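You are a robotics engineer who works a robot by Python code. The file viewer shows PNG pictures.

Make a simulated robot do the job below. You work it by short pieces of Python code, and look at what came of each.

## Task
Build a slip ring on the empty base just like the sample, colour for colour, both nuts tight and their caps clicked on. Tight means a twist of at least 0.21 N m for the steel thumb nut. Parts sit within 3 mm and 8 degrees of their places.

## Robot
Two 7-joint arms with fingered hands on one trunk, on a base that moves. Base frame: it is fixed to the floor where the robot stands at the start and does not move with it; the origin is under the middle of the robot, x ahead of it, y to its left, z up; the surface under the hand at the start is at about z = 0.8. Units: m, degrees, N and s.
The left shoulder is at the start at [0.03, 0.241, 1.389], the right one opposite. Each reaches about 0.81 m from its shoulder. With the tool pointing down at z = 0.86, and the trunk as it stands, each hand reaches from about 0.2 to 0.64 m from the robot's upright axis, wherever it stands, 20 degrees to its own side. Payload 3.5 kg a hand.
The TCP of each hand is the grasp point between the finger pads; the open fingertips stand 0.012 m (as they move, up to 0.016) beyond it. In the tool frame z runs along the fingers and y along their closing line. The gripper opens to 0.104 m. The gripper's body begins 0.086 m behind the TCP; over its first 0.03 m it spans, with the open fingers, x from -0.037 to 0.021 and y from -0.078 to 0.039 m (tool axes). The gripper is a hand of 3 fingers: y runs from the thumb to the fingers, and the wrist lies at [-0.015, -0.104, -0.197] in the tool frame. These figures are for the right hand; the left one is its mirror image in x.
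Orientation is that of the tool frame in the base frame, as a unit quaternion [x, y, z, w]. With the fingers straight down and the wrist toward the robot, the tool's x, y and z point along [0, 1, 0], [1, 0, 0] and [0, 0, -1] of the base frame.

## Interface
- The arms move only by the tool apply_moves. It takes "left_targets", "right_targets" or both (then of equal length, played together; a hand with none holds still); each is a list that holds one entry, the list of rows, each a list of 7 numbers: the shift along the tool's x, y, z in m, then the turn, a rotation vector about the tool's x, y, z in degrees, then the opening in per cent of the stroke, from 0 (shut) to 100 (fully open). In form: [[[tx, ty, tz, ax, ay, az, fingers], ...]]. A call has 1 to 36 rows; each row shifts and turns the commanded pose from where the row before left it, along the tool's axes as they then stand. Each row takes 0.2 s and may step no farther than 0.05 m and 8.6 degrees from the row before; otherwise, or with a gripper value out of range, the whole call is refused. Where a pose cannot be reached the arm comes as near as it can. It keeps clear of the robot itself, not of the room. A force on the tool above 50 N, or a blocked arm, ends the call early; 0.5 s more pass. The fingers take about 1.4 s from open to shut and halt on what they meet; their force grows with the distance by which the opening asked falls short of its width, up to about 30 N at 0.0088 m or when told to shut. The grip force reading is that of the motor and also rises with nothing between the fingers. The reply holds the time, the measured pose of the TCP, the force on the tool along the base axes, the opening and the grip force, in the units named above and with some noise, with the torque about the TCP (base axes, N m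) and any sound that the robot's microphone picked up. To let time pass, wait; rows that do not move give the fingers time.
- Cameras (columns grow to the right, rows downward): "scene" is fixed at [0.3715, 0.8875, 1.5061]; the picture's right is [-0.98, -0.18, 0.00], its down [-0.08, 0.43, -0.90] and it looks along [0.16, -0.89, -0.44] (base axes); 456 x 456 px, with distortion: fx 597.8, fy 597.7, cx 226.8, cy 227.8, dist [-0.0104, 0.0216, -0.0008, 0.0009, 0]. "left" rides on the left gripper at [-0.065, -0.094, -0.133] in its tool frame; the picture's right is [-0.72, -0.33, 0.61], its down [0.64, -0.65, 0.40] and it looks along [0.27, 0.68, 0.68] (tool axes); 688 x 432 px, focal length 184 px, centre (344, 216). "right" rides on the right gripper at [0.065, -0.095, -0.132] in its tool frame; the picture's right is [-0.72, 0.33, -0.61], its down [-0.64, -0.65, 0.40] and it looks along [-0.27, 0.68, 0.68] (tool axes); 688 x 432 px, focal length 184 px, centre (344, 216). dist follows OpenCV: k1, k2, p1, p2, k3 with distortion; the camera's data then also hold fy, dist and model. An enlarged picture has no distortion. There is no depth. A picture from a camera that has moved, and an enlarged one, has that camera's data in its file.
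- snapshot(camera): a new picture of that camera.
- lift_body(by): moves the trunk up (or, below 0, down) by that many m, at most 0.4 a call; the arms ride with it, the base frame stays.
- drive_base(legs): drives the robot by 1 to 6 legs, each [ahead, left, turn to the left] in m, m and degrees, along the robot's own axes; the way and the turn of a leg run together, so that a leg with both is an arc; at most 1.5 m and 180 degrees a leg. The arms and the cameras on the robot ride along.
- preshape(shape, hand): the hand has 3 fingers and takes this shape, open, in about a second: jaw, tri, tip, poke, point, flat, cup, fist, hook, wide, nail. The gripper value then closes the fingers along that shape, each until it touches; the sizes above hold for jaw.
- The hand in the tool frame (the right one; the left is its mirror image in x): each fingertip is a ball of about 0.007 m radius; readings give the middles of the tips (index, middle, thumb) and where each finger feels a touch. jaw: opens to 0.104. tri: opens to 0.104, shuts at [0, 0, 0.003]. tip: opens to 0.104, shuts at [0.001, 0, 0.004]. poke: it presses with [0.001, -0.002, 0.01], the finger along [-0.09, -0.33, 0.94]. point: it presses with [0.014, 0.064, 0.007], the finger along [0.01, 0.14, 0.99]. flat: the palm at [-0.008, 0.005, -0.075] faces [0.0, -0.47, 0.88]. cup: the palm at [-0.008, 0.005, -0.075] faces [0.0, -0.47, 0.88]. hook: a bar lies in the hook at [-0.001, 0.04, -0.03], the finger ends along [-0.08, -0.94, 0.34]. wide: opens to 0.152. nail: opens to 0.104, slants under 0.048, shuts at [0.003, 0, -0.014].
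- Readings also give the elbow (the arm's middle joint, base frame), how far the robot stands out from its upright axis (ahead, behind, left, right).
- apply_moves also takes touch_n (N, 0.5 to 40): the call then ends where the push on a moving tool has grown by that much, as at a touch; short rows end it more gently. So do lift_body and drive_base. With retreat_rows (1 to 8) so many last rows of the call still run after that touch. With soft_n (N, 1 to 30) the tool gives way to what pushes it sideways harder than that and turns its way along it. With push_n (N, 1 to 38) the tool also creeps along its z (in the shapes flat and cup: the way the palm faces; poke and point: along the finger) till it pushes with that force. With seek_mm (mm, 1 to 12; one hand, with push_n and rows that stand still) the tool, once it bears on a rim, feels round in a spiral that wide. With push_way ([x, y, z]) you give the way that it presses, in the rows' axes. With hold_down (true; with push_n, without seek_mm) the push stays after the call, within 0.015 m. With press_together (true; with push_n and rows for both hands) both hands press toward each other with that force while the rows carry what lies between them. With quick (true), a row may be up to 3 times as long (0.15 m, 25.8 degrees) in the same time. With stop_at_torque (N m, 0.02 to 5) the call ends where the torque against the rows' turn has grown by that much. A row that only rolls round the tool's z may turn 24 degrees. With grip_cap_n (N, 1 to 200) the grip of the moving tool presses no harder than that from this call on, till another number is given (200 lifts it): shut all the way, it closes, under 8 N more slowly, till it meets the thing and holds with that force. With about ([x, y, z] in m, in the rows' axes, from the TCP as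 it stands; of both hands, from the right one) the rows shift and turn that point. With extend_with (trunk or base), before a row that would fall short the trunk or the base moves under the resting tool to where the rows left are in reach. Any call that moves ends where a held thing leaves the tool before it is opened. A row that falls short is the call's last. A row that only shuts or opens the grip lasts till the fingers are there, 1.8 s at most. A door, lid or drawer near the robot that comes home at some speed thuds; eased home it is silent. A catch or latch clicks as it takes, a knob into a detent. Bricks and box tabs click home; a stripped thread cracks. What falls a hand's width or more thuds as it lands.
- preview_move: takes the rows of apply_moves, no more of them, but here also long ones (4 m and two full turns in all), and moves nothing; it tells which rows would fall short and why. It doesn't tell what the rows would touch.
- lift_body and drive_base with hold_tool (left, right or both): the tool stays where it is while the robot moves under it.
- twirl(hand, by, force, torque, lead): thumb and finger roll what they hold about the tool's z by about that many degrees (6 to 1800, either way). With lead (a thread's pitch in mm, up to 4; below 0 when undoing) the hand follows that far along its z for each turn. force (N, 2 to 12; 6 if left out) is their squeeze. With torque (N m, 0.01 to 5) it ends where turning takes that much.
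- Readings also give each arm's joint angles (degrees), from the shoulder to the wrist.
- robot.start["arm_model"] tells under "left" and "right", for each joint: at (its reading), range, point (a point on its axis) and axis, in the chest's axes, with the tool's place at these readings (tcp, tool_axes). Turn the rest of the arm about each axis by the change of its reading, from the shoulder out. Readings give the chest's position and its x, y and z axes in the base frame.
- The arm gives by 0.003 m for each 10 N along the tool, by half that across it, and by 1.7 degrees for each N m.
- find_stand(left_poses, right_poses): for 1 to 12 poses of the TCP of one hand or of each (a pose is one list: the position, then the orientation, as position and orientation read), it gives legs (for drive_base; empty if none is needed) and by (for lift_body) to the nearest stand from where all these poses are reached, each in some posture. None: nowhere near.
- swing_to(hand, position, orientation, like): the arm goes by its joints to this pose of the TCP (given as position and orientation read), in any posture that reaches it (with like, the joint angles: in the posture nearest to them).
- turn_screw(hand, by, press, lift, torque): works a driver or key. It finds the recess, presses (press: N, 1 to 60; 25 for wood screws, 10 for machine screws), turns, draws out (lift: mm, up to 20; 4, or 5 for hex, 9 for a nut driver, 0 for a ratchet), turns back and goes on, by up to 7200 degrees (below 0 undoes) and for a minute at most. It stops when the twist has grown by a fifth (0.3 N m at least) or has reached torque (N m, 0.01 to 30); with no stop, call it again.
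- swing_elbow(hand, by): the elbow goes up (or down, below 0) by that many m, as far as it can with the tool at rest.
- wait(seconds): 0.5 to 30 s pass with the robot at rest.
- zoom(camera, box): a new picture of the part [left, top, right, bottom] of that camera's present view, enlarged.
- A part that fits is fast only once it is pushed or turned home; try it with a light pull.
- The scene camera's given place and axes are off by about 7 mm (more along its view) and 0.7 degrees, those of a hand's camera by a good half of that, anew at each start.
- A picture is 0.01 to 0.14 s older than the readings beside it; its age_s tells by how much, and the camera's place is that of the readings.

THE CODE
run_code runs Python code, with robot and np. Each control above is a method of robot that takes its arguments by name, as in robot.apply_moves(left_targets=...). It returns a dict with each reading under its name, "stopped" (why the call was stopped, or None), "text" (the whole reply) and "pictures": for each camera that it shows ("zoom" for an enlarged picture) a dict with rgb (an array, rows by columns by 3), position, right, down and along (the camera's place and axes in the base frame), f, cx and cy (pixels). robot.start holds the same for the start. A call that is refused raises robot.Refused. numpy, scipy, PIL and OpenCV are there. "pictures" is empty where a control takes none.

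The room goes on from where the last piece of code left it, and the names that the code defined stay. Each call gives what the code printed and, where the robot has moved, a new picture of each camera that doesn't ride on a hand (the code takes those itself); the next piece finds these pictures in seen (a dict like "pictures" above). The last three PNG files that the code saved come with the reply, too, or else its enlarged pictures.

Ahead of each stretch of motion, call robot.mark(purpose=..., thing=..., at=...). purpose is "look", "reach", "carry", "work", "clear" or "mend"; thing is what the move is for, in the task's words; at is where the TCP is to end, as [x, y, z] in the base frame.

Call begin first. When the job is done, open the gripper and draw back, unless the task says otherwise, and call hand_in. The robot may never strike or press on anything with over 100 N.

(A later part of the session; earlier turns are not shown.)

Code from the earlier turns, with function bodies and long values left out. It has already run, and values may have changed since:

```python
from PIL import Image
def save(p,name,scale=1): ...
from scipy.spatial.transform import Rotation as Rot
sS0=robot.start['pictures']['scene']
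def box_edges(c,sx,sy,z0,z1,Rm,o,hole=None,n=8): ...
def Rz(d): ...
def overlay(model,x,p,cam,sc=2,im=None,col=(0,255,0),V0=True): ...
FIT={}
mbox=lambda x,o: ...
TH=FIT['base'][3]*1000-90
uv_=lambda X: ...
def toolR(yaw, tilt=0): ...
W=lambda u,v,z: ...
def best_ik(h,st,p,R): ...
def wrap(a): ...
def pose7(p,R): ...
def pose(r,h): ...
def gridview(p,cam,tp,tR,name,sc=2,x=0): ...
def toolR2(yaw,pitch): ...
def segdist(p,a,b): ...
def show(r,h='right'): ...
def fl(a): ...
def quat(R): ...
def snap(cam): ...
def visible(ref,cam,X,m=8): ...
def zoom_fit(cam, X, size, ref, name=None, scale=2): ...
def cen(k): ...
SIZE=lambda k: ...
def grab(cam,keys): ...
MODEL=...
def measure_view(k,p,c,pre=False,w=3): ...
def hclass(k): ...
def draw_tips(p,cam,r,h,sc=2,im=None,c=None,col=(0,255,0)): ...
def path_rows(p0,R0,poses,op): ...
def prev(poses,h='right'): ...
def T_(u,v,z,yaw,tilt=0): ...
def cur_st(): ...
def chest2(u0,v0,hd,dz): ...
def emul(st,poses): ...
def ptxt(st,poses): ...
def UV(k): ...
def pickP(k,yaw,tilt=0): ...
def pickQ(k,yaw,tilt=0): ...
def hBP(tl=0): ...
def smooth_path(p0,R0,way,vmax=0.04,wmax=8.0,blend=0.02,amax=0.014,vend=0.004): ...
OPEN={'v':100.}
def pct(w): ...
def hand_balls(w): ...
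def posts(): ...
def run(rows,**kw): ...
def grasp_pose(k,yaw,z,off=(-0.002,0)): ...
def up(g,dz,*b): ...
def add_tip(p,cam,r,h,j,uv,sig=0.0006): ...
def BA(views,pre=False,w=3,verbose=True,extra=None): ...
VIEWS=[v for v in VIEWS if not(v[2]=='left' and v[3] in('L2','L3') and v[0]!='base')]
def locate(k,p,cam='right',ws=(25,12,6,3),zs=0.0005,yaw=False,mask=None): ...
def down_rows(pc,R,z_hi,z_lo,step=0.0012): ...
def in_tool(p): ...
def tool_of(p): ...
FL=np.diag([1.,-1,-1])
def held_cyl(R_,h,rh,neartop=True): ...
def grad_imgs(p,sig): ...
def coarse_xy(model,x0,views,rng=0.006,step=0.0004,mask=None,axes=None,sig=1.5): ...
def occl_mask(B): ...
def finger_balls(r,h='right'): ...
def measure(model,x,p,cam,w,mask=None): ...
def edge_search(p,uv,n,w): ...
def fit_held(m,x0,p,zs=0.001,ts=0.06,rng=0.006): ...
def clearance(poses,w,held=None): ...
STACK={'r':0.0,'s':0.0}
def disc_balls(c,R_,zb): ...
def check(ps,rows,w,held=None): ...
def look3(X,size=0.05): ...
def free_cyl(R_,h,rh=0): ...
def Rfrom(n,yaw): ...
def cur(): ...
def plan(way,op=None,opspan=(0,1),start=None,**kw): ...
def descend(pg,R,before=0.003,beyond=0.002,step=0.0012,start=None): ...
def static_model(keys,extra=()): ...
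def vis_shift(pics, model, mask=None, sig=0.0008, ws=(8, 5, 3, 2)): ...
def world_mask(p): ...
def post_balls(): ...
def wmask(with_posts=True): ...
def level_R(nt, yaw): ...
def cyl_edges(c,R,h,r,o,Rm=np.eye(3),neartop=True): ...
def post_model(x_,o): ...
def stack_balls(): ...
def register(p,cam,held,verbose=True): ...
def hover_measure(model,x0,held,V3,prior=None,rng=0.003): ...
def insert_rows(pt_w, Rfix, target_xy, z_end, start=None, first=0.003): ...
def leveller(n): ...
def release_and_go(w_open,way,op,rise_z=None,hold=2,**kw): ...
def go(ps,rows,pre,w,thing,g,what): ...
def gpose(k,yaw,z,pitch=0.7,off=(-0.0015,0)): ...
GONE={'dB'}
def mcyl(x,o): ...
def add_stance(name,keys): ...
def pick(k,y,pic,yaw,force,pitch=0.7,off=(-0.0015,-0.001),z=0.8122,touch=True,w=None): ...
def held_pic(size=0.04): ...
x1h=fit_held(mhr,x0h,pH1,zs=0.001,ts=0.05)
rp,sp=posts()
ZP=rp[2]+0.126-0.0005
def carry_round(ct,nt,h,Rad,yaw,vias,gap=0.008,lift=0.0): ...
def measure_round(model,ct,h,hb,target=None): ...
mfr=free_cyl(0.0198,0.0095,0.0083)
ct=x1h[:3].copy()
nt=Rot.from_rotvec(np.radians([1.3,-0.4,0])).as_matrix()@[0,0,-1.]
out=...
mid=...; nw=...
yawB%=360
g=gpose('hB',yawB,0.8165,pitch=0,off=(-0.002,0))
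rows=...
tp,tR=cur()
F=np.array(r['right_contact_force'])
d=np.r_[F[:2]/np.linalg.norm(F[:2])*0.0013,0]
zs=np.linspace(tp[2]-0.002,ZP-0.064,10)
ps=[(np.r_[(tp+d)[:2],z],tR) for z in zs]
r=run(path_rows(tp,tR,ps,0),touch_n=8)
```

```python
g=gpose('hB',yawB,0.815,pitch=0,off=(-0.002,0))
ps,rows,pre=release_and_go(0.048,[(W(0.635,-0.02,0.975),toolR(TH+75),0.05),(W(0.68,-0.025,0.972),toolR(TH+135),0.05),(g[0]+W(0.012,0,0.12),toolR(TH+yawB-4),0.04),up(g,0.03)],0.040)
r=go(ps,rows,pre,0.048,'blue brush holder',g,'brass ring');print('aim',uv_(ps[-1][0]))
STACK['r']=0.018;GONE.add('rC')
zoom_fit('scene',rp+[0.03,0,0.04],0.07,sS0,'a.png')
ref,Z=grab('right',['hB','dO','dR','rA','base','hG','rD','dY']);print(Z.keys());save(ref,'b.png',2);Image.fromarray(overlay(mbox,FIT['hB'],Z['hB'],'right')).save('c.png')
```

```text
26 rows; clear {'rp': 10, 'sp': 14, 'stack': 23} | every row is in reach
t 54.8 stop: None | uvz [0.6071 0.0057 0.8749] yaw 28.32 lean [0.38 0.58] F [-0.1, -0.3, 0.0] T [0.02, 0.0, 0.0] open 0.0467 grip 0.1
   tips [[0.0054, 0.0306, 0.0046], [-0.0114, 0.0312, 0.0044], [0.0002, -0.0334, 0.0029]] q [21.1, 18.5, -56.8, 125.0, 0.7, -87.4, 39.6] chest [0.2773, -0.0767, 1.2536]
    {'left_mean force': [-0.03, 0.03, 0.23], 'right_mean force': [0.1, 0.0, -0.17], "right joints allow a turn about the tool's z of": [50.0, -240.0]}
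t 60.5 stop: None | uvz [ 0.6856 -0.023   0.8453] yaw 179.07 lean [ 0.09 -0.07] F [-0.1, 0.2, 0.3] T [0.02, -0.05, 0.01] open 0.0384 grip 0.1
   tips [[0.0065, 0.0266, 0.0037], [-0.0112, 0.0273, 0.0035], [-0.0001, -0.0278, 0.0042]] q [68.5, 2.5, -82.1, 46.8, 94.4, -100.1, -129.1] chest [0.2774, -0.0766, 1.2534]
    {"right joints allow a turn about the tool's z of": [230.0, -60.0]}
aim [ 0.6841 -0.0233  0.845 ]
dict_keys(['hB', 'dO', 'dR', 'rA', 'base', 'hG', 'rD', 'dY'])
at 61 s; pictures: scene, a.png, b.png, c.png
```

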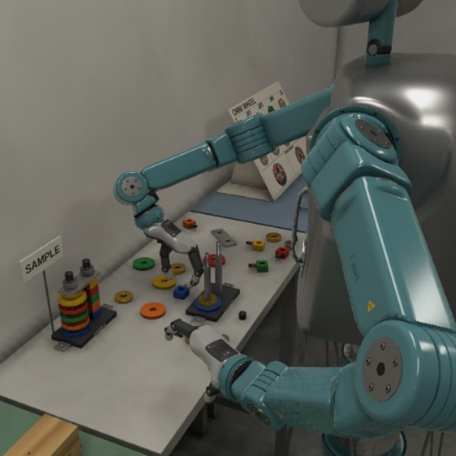

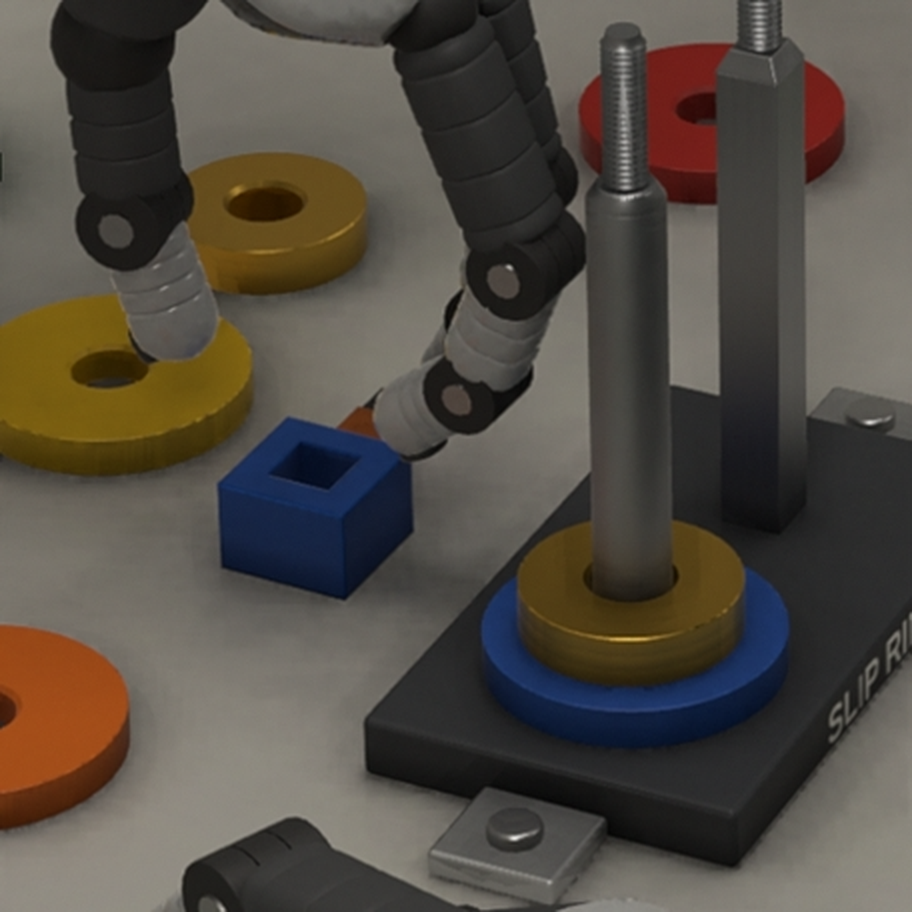

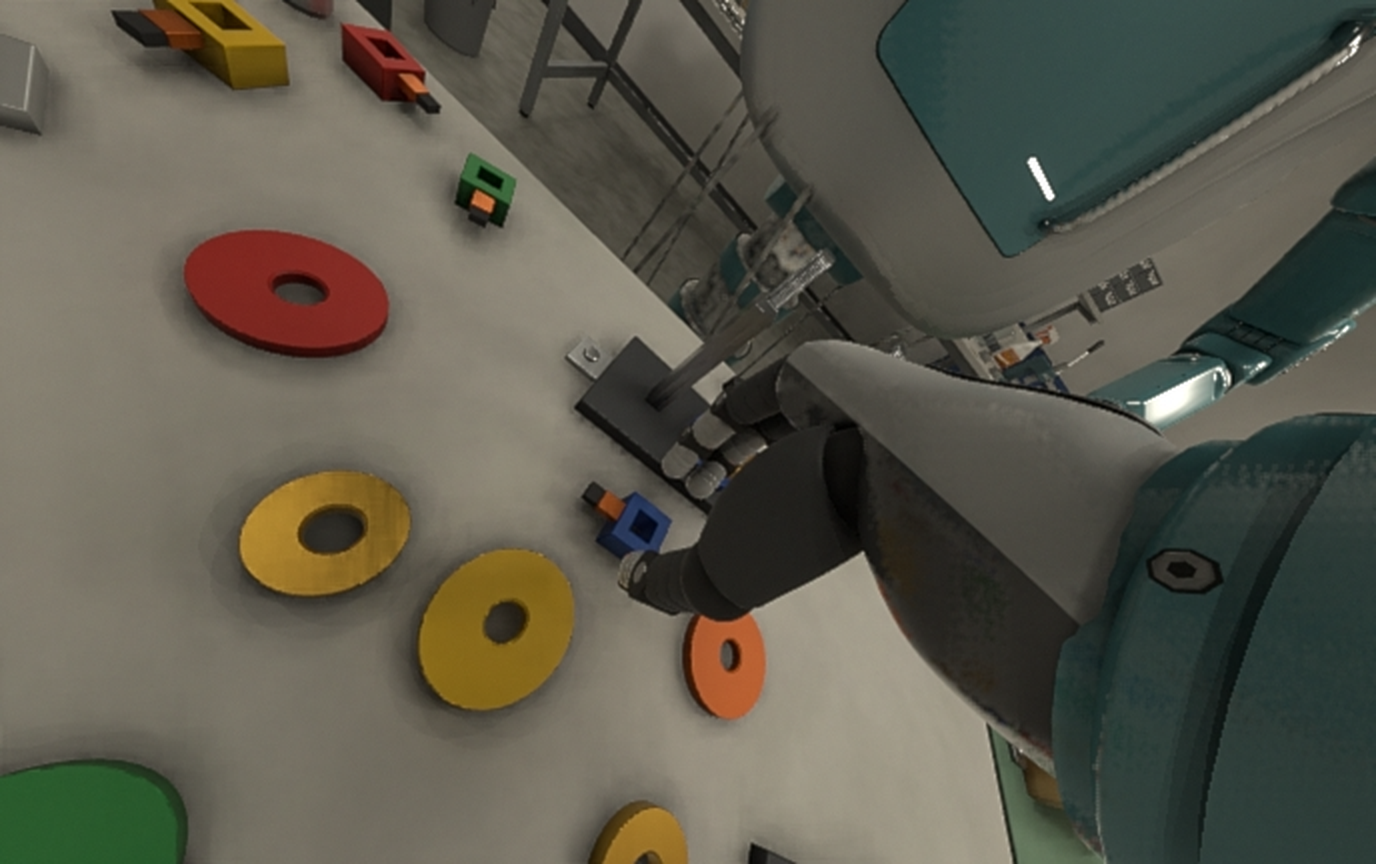

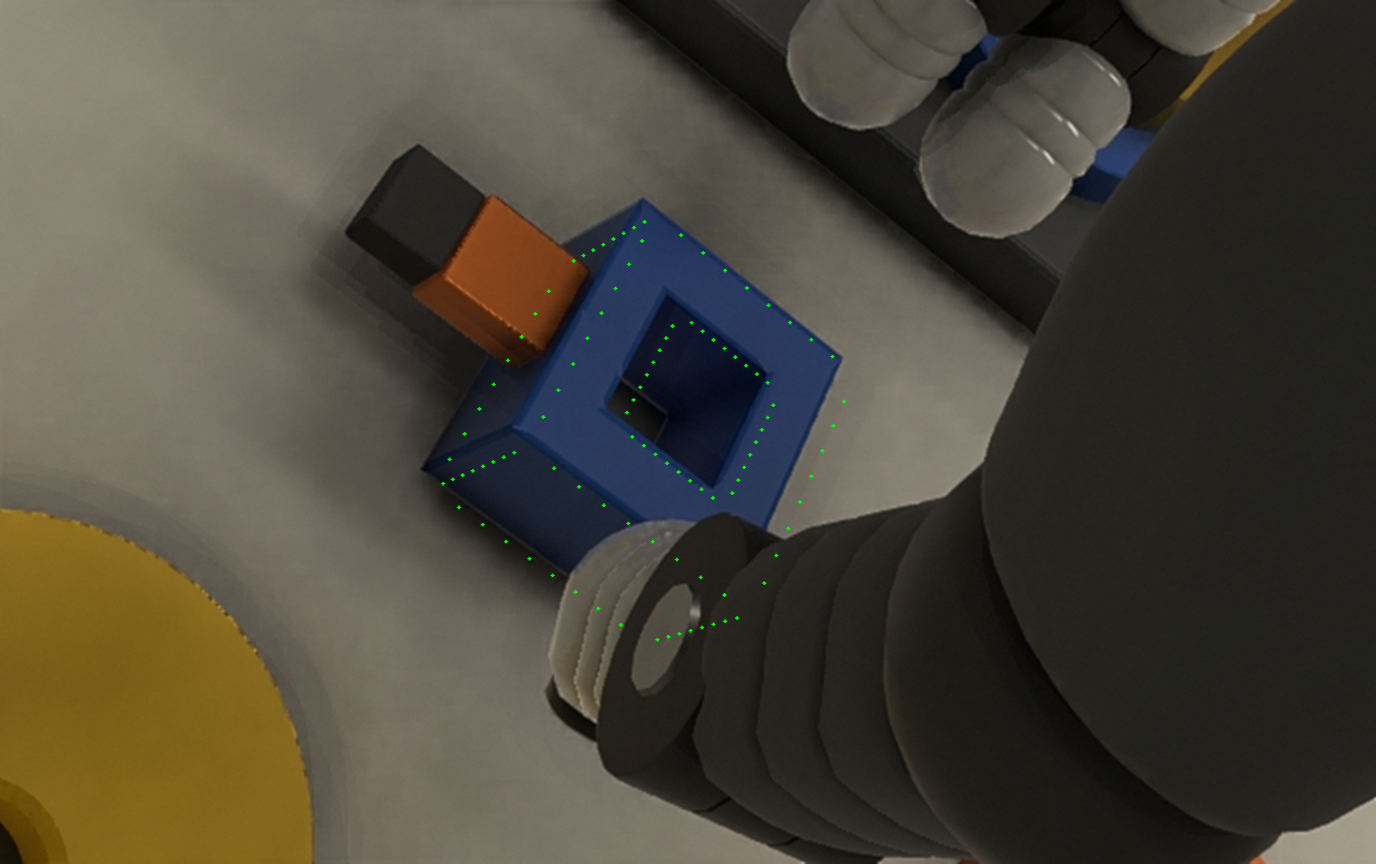

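```python
for k,p in Z.items():
    if k in('hB','dO','dR','hG','rD','dY'): VIEWS.append((k,p,'right','R9'))
BA(VIEWS,pre=(16,10,6,3),verbose=2,extra=(0.800,0.0004));ZT=FIT['hB'][2]-0.0178
rp,sp=posts();ZP=rp[2]+0.126-0.0005
y=locate('hB',Z['hB'],ws=(12,6,3),mask=world_mask(Z['hB']),yaw=True)
```

```text
left [2.7  3.68 2.88] [ 0.27  -0.032 -0.189] sd [0.5  0.41 0.45] [0.056 0.056 0.055]
right [ 5.5  -1.92  9.37] [ 0.135 -0.295 -0.417] sd [0.25 0.22 0.29] [0.041 0.035 0.043]
scene [ 5.27 -1.92 -0.03] [-0.034  0.239  0.205] sd [1.09 0.42 0.41] [0.012 0.046 0.024]
  L0 [0.21 0.92 0.28] [-0.074 -0.007  0.053]
  L1 [-0.18  0.12  0.11] [-0.128 -0.06   0.064]
  L2 [ 0.03 -0.5  -0.17] [ 0.11   0.04  -0.076]
  L3 [ 0.25 -0.34 -0.39] [ 0.099  0.119 -0.015]
  L5 [-0.28 -0.16  0.18] [ 0.004 -0.093 -0.033]
  R0 [-0.55  0.44  1.14] [-0.03  -0.018 -0.006]
  R2 [-1.07  0.   -0.2 ] [-0.023 -0.086 -0.028]
  R3 [-0.01 -0.91 -0.  ] [ 0.07  -0.097  0.006]
  R4 [-0.64 -0.02  0.69] [ 0.004 -0.007 -0.036]
  R5 [ 0.16  0.02 -0.51] [-0.019 -0.064  0.063]
  R6 [ 0.44 -0.27 -0.68] [-0.039  0.079 -0.002]
  R7 [0.84 0.45 1.2 ] [-0.025  0.099 -0.027]
  R8 [-0.69  0.55 -0.63] [-0.037 -0.034 -0.029]
  R9 [ 0.84  0.17 -0.99] [0.042 0.015 0.054]
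cost 838 139 base [ 0.6064 -0.0229  0.8118] 75.47 [0.2184 0.2022 0.0786] {'base': 0.8118, 'cap': 0.8136, 'd': 0.808, 'h': 0.8184, 'nut': 0.8142, 'plate': 0.8082, 'r': 0.8101}
tips [[2.6, -1.6], [-1.8, -0.1], [-1.2, -0.1]]
hB moved by [ 0.11 -0.81 -0.06] yaw -0.93 (86, 0.43)
at 61 s; pictures: none, as the robot has not moved
```

```python
def pick_h(k,y,pic,yaw,z=0.8162,force=8): return pick(k,y,pic,yaw,force,pitch=0,off=(-0.002,-0.0005),z=z,touch=False)
yawB=(y[3]*1000-90-TH)%360+0.4
r=pick_h('hB',y,Z['hB'],yawB)
def held_box(x,o):
    Rm=Rot.from_rotvec(x[3:6]).as_matrix()@FL;return box_edges(x[:3],0.0258,0.0258,-0.0178,0,Rm,o,hole=0.0127)
pH0=held_pic();xh=fit_held(held_box,[-0.002,-0.001,-0.0022,0,0,0],pH0,zs=0.0005,ts=0.03)
Image.fromarray(overlay(held_box,xh,in_tool(pH0),'right')).save('a.png');zoom_fit('scene',y[:3],0.05,sS0,'b.png')
```

```text
6 rows; clear {'rp': 16, 'sp': 15, 'stack': 8, 'stack_s': 24} | every row is in reach
t 62.0 stop: None | uvz [ 0.6828 -0.0231  0.8173] yaw 178.66 lean [-0.07 -0.09] F [1.0, -0.5, -0.2] T [0.02, -0.02, -0.02] open 0.0384 grip 0.0
   tips [[0.0065, 0.0266, 0.0037], [-0.0112, 0.0273, 0.0035], [-0.0001, -0.0278, 0.0042]] q [67.2, -0.2, -85.1, 40.1, 95.2, -97.0, -133.2] chest [0.278, -0.0787, 1.2531]
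    {"right joints allow a turn about the tool's z of": [240.0, -50.0]}
t 63.5 stop: None | uvz [ 0.6828 -0.0229  0.8174] yaw 178.66 lean [-0.07 -0.09] F [-0.4, 0.4, 0.9] T [-0.02, 0.02, -0.01] open 0.0206 grip 7.9
   tips [[0.0066, 0.017, 0.0031], [-0.011, 0.0182, 0.0046], [-0.0007, -0.019, 0.0034]] q [67.2, -0.2, -85.1, 40.1, 95.2, -97.0, -133.2] chest [0.2781, -0.0787, 1.2531]
    {'left_mean force': [0.16, -0.01, 0.16], 'right_mean force': [-0.02, 0.19, 0.21], 'right_touch': [[0.0061, 0.0134, 0.0048], [-0.0112, 0.013, 0.0043], [0.0, -0.0126, 0.0035]], "right joints allow a turn about the tool's z of": [240.0, -50.0]}
in hand [-2.46  0.27 -1.55] [ 1.64 -0.76 -0.28] (56, 0.2)
at 64 s; pictures: scene, a.png, b.png
```

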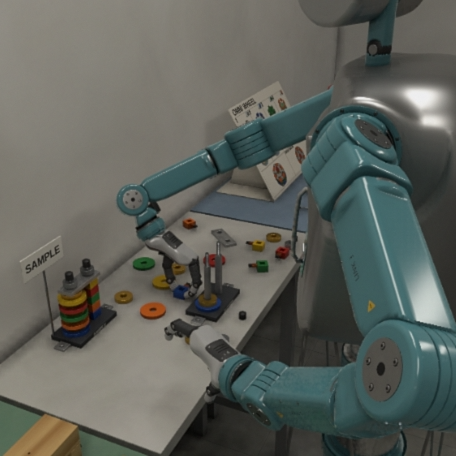

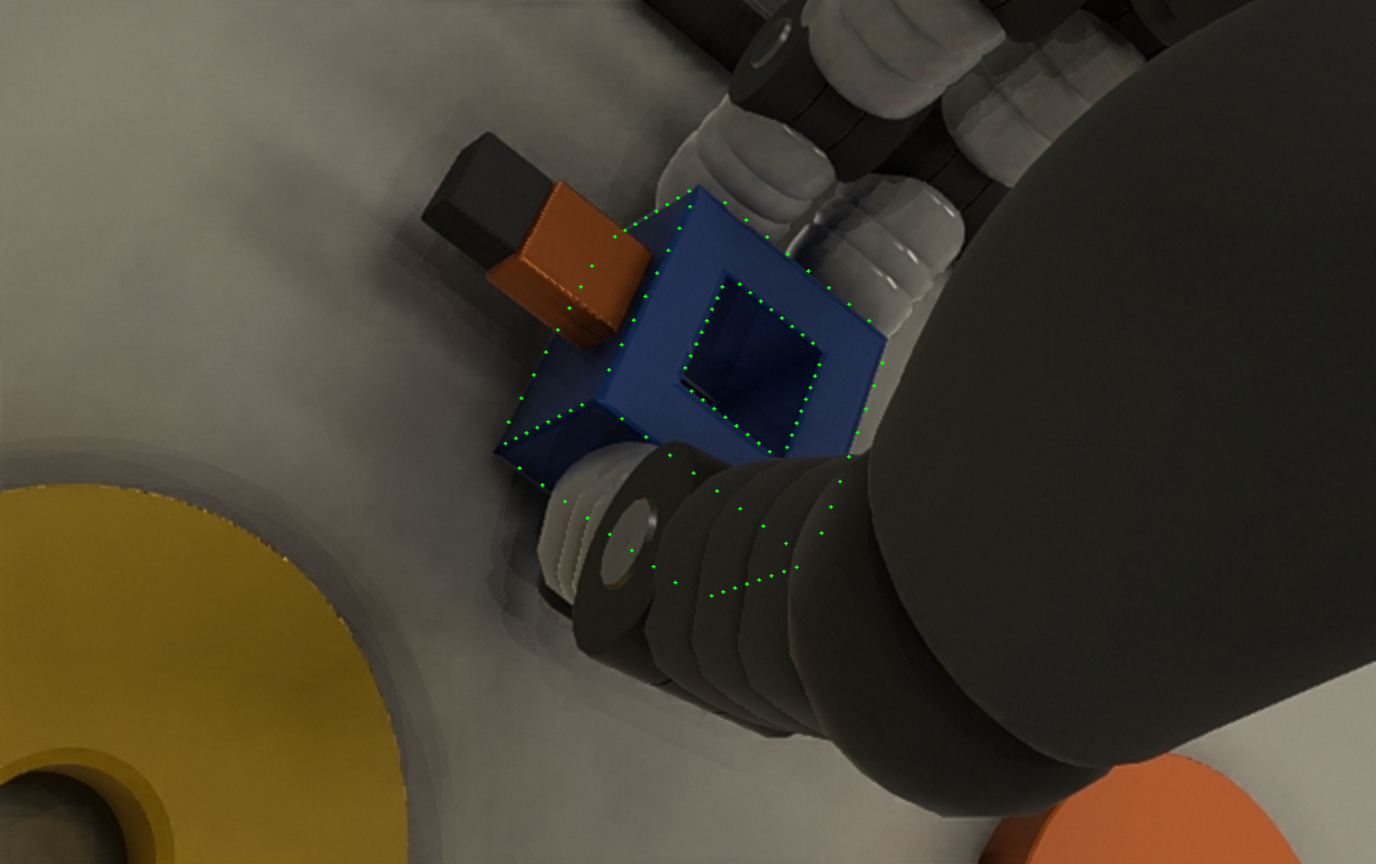

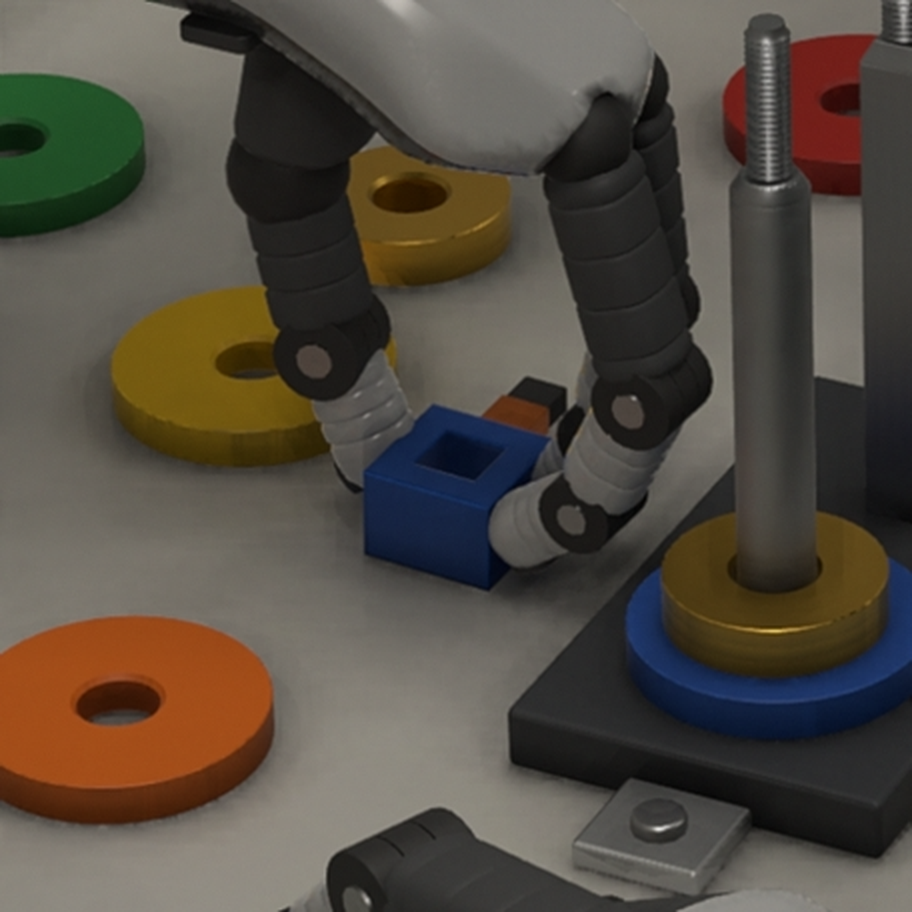

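```python
def holder_balls(c):
    B=[[c[0]+i,c[1]+j,c[2]+z,0.004] for i in(-.009,0,.009) for j in(-.009,0,.009) for z in(0.004,0.014)]
    return np.array(B+[[c[0]+i,c[1],c[2]+0.005,0.0045] for i in(0.016,0.022,0.029)])
def free_box(x,o):
    Rm=Rot.from_rotvec([x[3],x[4],0]).as_matrix()@Rz(np.degrees(x[5])+TH+90);P,T,V=box_edges(x[:3],0.0258,0.0258,-0.0178,0,Rm,o,hole=0.0127,n=10)
    hz=(o-x[:3])@Rm[:,2];L=(P-x[:3])@Rm
    if hz<0:   # seen from below the top face: its far edges and the hole are hidden
        ol=(o-x[:3])@Rm;top=abs(L[:,2])<1e-6;outer=np.maximum(abs(L[:,0]),abs(L[:,1]))>0.012
        facing=np.where(abs(L[:,0])>abs(L[:,1]),L[:,0]*ol[0],L[:,1]*ol[1])>0;V=V&(~top|(outer&facing))
    return P,T,V
def carry_sq(xh,vias,gap=0.007):
    Rh=Rot.from_rotvec(xh[3:6]*[0.6,0.6,1]).as_matrix()@FL;Rp=Rz(TH+90+(FIT['base'][3]*1000-90-TH))@Rh.T
    inh=xh[:3]-Rh[:,2]*0.018;hov=np.r_[sp[:2],ZP+gap]-Rp@inh
    ps,rows=plan(vias(hov,Rp)+[(hov+[0,0,0.004],Rp,0.008),(hov,Rp)],vmax=0.04,amax=0.011,vend=0.002);hb=holder_balls(xh)
    if not check(ps,rows,0.022,hb): return None
    r=run(rows);print('aim',uv_(hov));return r,hb
def measure_sq(xh,hb):
    V3=look3(np.r_[sp[:2],ZP-0.003]);tp,tR=cur()
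    xw=hover_measure(free_box,np.r_[tp+tR@xh[:3],0,0,0],hb,V3,prior=lambda x:x[3:]/0.05)
    Rw=Rot.from_rotvec([xw[3],xw[4],0]).as_matrix();nw=Rw[:,2];mid=xw[:3]-nw*0.009;dyaw=np.degrees(xw[5])-(FIT['base'][3]*1000-90-TH)
    print('offset uv mm',(uv_(mid-np.r_[sp[:2],ZP])*1000).round(2),'tilt',np.degrees(uv_(nw)[:2]).round(2),'yaw',round(dyaw,2),'in tool',tR.T@(xw[:3]-tp))
    return mid,Rz(-dyaw)@Rw.T
robot.mark(purpose='carry',thing='blue brush holder',at=fl(sp+[0,0,0.065]))
tp,tR=cur()
out=carry_sq(xh,lambda hov,Rp:[(tp+W(0.006,0,0.06),tR,0.02),(W(0.70,-0.035,0.93),toolR(TH+160),0.04),(W(0.685,-0.055,0.965),toolR(TH+90),0.05),(hov+W(0.03,-0.008,0.008),toolR(TH+15),0.03)])
if out:
    r,hb=out;mid,Rf=measure_sq(xh,hb)
```

```text
28 rows; clear {'rp': 20, 'sp': 6, 'stack': 12} | every row is in reach
t 69.4 stop: None | uvz [ 0.607  -0.0462  0.9611] yaw -0.2 lean [1.17 0.4 ] F [-0.3, 0.6, 0.0] T [0.03, 0.0, 0.01] open 0.0219 grip 7.8
   tips [[0.0066, 0.017, 0.0031], [-0.0107, 0.0176, 0.0031], [-0.0007, -0.019, 0.0034]] q [63.4, 25.6, -86.1, 137.8, 23.7, -115.1, 100.0] chest [0.2779, -0.0787, 1.2536]
    {'right_touch': [[0.0048, 0.012, 0.0044], [-0.0105, 0.0123, 0.0026], [-0.0004, -0.0137, 0.0033]], "right joints allow a turn about the tool's z of": [0.0, -280.0]}
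aim [ 0.6063 -0.0473  0.9608]
 reg scene [ 0.02 -0.02  0.33] (125, 0.26)
 reg left [ 0.58 -0.75  0.42] (96, 0.47)
 reg right [-0.78  0.06  1.25] (195, 0.28)
 fit (198, 0.3)
offset uv mm [-0.82 -0.09 16.49] tilt [0.46 1.76] yaw 0.45 in tool [-0.0029 -0.0006 -0.001 ]
at 69 s; pictures: scene, a.png
```

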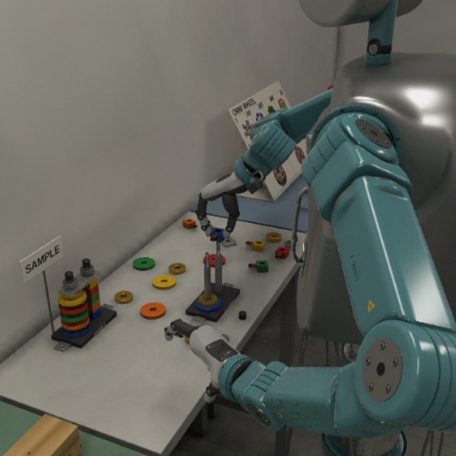

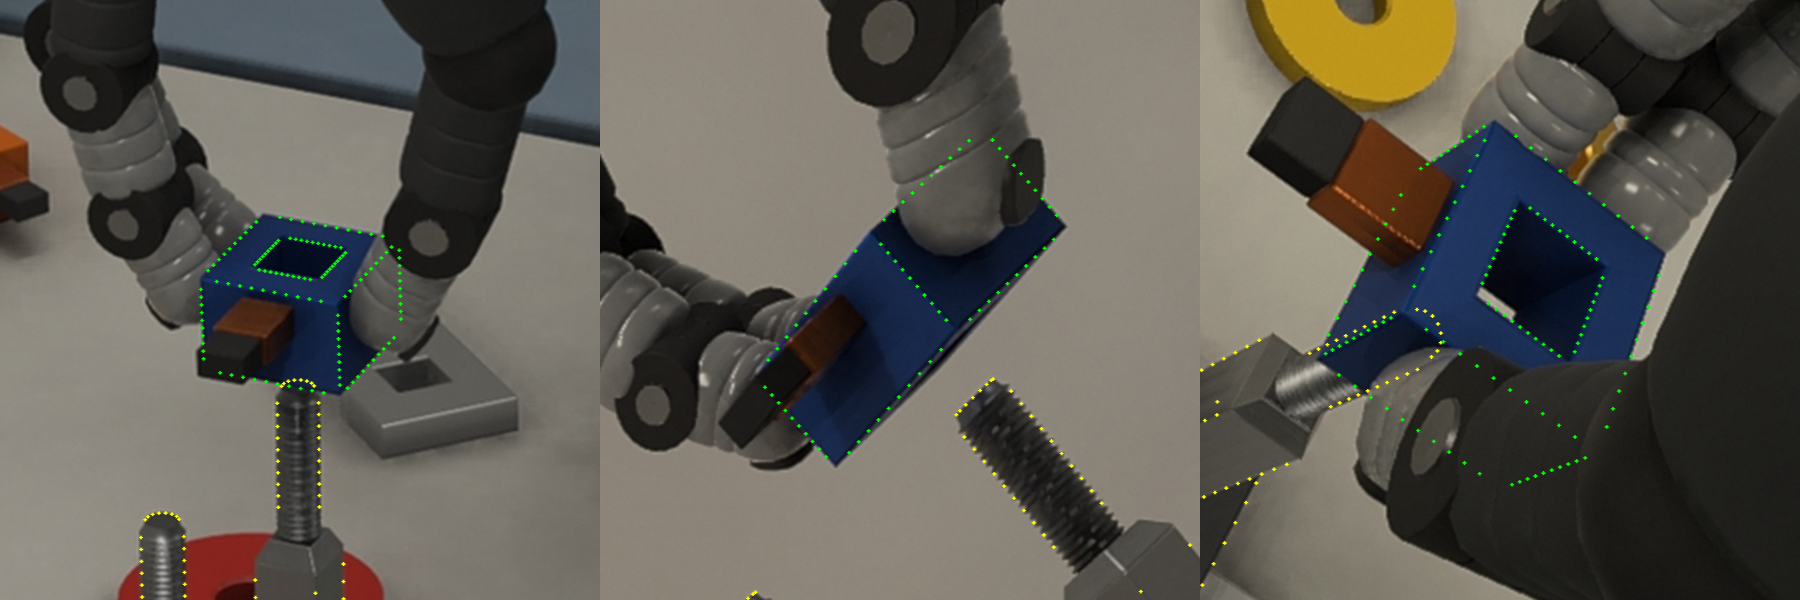

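```python
ps,rows=insert_rows(mid,Rf,sp[:2],ZP-0.061,first=0.005)
if check(ps,rows,0.022):
    r=run(rows,touch_n=8)
    V3=look3(np.r_[sp[:2],ZP-0.04],0.065)
    for (p,c),n in zip(V3[:2],'abc'): save(p,n+'.png',2)
```

```text
19 rows; clear {'sp': 2} | every row is in reach
at 69 s; pictures: scene
```

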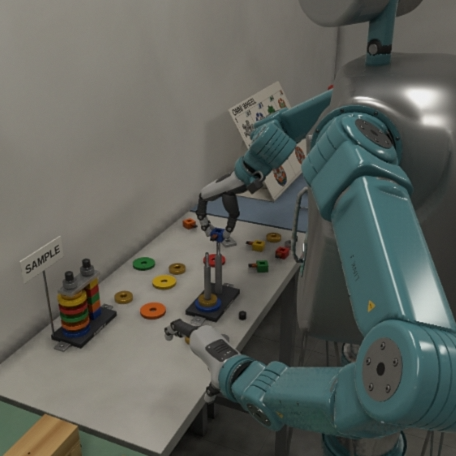

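```python
r=run(rows,touch_n=8)
V3=look3(np.r_[sp[:2],ZP-0.04],0.065)
for (p,c),n in zip(V3[:2],'abc'): save(p,n+'.png',2)
```

```text
t 73.6 stop: None | uvz [ 0.6079 -0.0471  0.8753] yaw -0.64 lean [1.69 2.17] F [0.6, 0.2, -0.5] T [-0.01, 0.01, -0.02] open 0.0215 grip 7.8
   tips [[0.0065, 0.016, 0.0045], [-0.011, 0.0165, 0.0027], [0.0003, -0.0196, 0.003]] q [55.7, 29.0, -95.3, 129.1, 9.4, -101.2, 102.3] chest [0.278, -0.0787, 1.2532]
    {'right_touch': [[0.0064, 0.0109, 0.0048], [-0.0119, 0.0124, 0.0026], [-0.0001, -0.0155, 0.0035]], "right joints allow a turn about the tool's z of": [20.0, -90.0]}
at 74 s; pictures: scene, a.png, b.png
```

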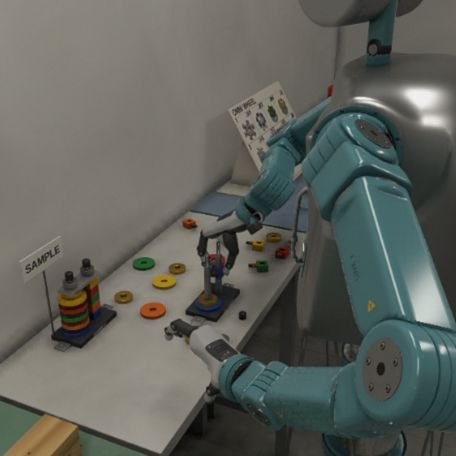

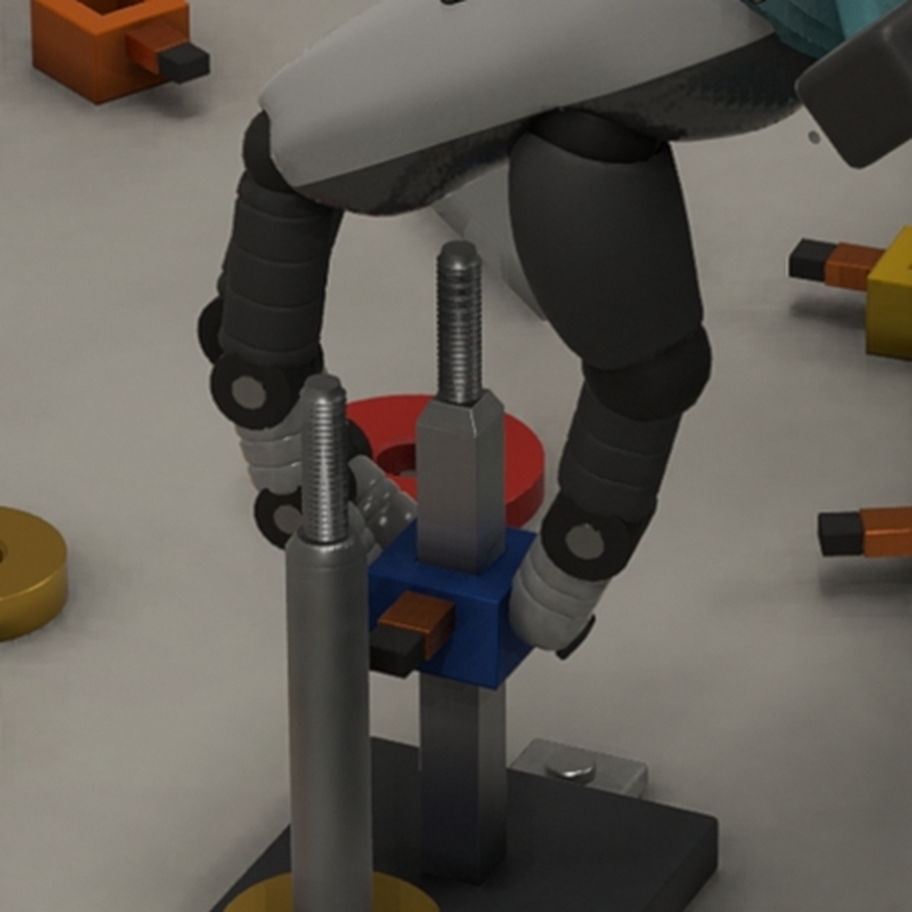

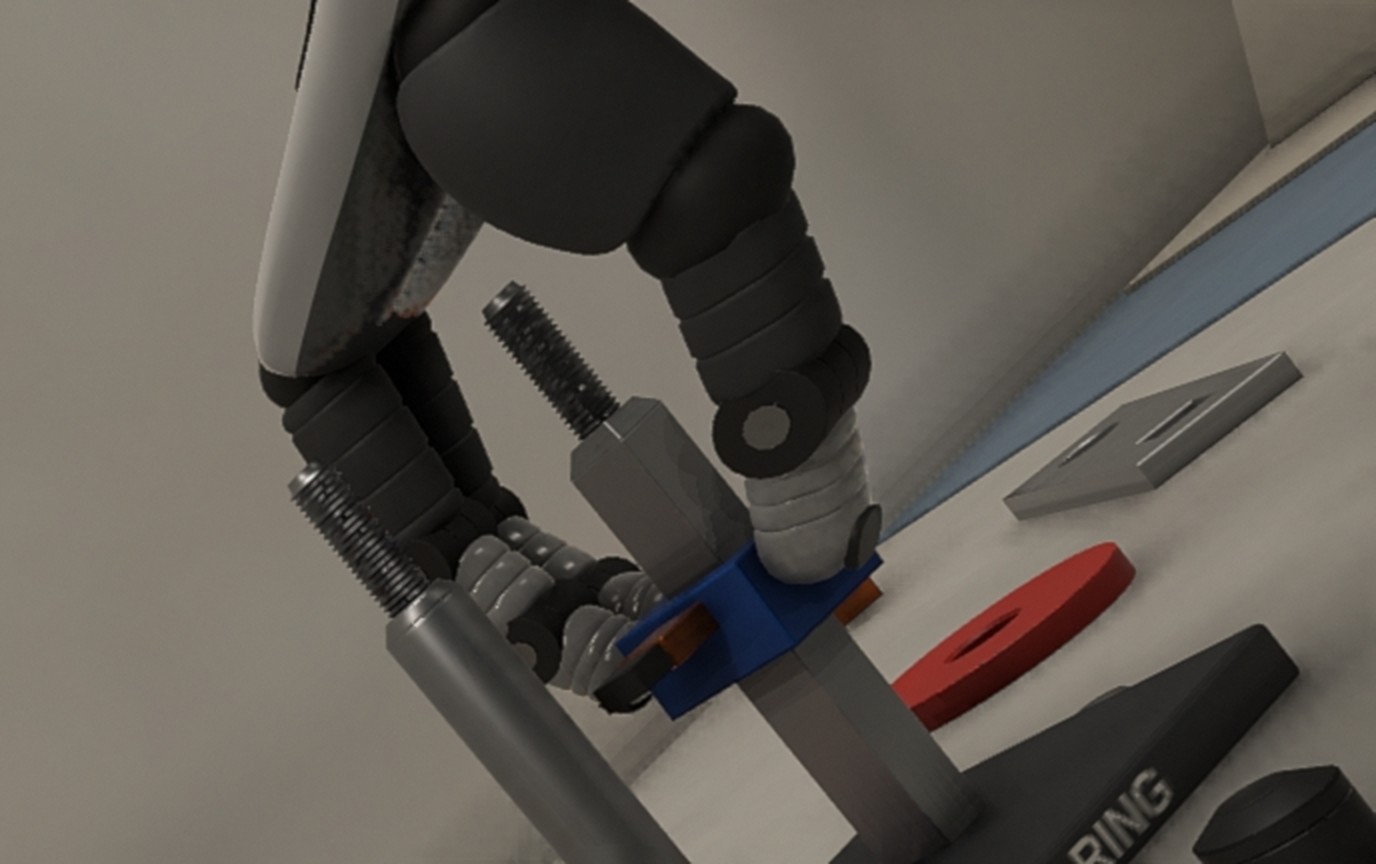

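```python
def release(w,what):
    robot.mark(purpose='clear',thing=what,at=fl(np.r_[cur()[0][:2],ZP+0.03]))
    return run([[0,0,0,0,0,0,pct(w)]])
r=release(0.036,'blue brush holder')
STACK['s']=0.018;GONE.add('hB')
def stackpics():
    c=(rp+sp)/2+[0,0,max(STACK['r']-0.012,0.012)]
    zoom_fit('scene',c,0.05,sS0,'a.png');zoom_fit('left',c,0.05,snap('left'),'b.png')
stackpics()
def onward(way,op,rise_z=None,**kw):
    tp,tR=cur();rise=(np.r_[tp[:2],ZP+0.028 if rise_z is None else rise_z],tR,0.015)
    return plan([rise]+way,op=pct(op),opspan=(0.35,0.8),start=(tp,tR),**kw)
for yw in(-12,0):
    g=gpose('dO',yw,0.8122)
    ps,rows=onward([(W(0.66,0.0,0.967),toolR(TH+yw/2),0.04),up(g,0.11,0.04),up(g,0.024)],0.066);check(ps,rows,0.045);print(clearance([g],0.066))
```

```text
t 75.0 stop: None | uvz [ 0.608  -0.0472  0.8754] yaw -0.64 lean [1.69 2.17] F [0.1, 0.0, 0.4] T [0.01, 0.0, -0.01] open 0.0352 grip 0.1
   tips [[0.0055, 0.025, 0.0045], [-0.011, 0.0254, 0.0038], [0.0003, -0.026, 0.0027]] q [55.7, 29.0, -95.3, 129.1, 9.4, -101.2, 102.3] chest [0.278, -0.0786, 1.2532]
    {'left_mean force': [0.27, 0.22, -0.18], 'right_mean force': [0.0, -0.37, -0.07], "right joints allow a turn about the tool's z of": [20.0, -90.0]}
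11 rows; clear {'rp': 16, 'sp': 9} | every row is in reach
{'rp': 24}
11 rows; clear {'rp': 17, 'sp': 9} | every row is in reach
{'rp': 14}
at 75 s; pictures: scene, a.png, b.png
```

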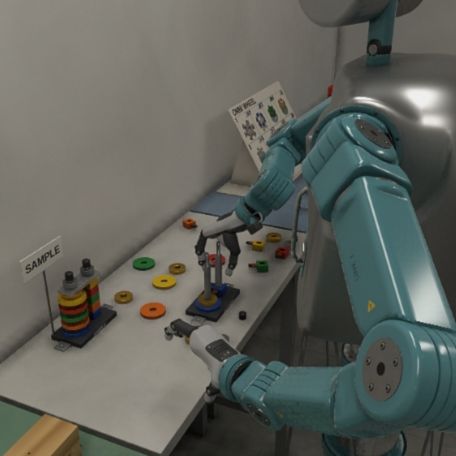

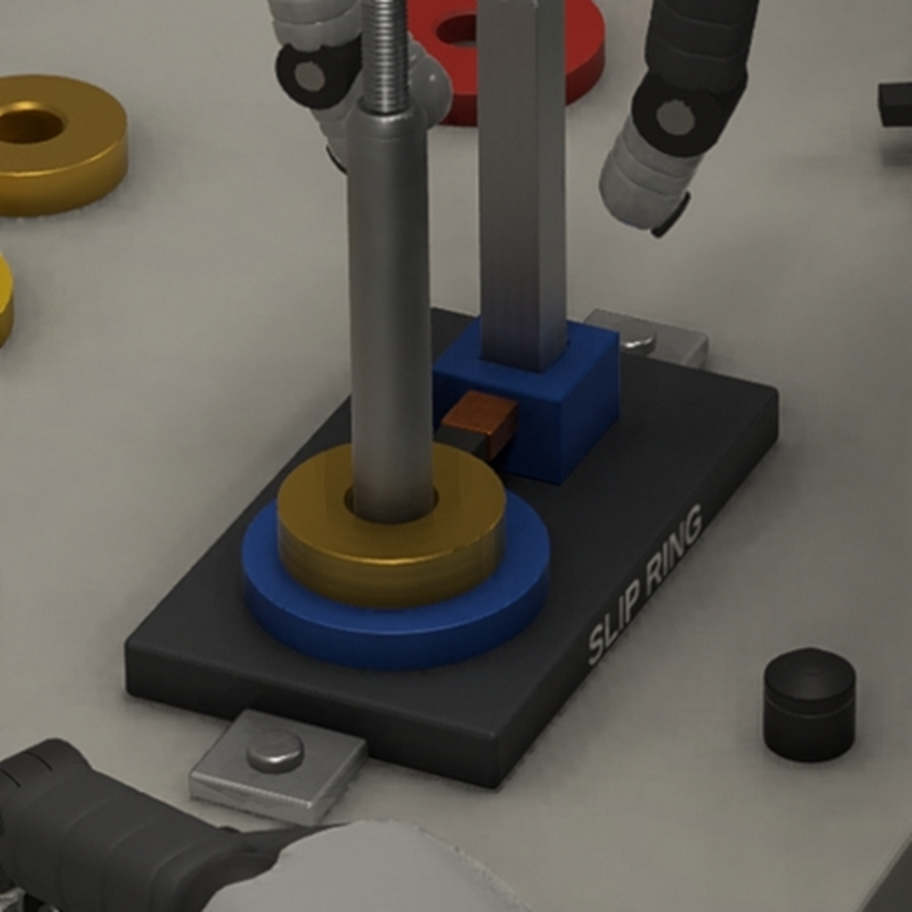

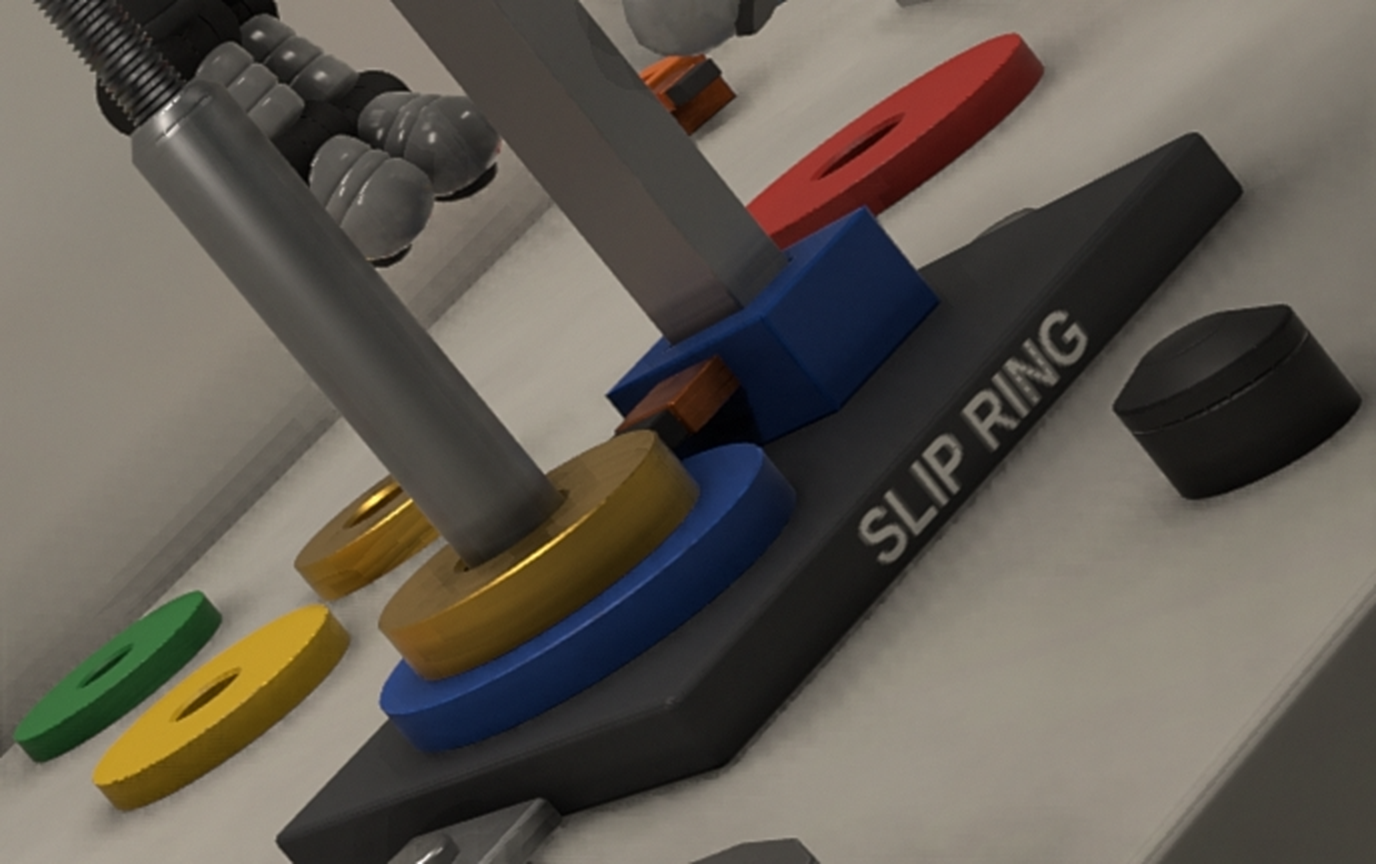

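```python
def reach(k,thing,g,way,op,wchk,**kw):
    ps,rows=onward(way,op,**kw)
    if not check(ps,rows,wchk): return None
    robot.mark(purpose='reach',thing=thing,at=fl(g[0]));r=run(rows)
    ref=snap('right');pk=zoom_fit('right',FIT[k][:3],SIZE(k),ref)
    y=locate(k,pk,ws=(16,10,6,3),mask=world_mask(pk),yaw=k[0]=='h' or k=='plate')
    Image.fromarray(overlay(MODEL[k],y,pk,'right')).save('a.png');return y,pk
g=gpose('dO',-6,0.8122)
y,pk=reach('dO','orange disc',g,[(W(0.66,0.0,0.967),toolR(TH-3),0.04),up(g,0.11,0.04),up(g,0.024)],0.066,0.045)
```

```text
11 rows; clear {'rp': 16, 'sp': 9} | every row is in reach
t 77.5 stop: None | uvz [0.7096 0.061  0.8354] yaw -6.02 lean [0.48 0.04] F [0.2, 0.2, -0.1] T [0.01, -0.02, -0.01] open 0.0662 grip 0.1
   tips [[0.0069, 0.0399, 0.0044], [-0.0111, 0.0401, 0.0031], [-0.0002, -0.0411, 0.0035]] q [59.0, 5.6, -90.2, 87.6, 16.5, -89.1, 97.0] chest [0.278, -0.0786, 1.2536]
    {"right joints allow a turn about the tool's z of": [70.0, -80.0]}
dO moved by [-0.12  0.76 -0.05] yaw 0.0 (54, 0.12)
at 77 s; pictures: scene, a.png
```

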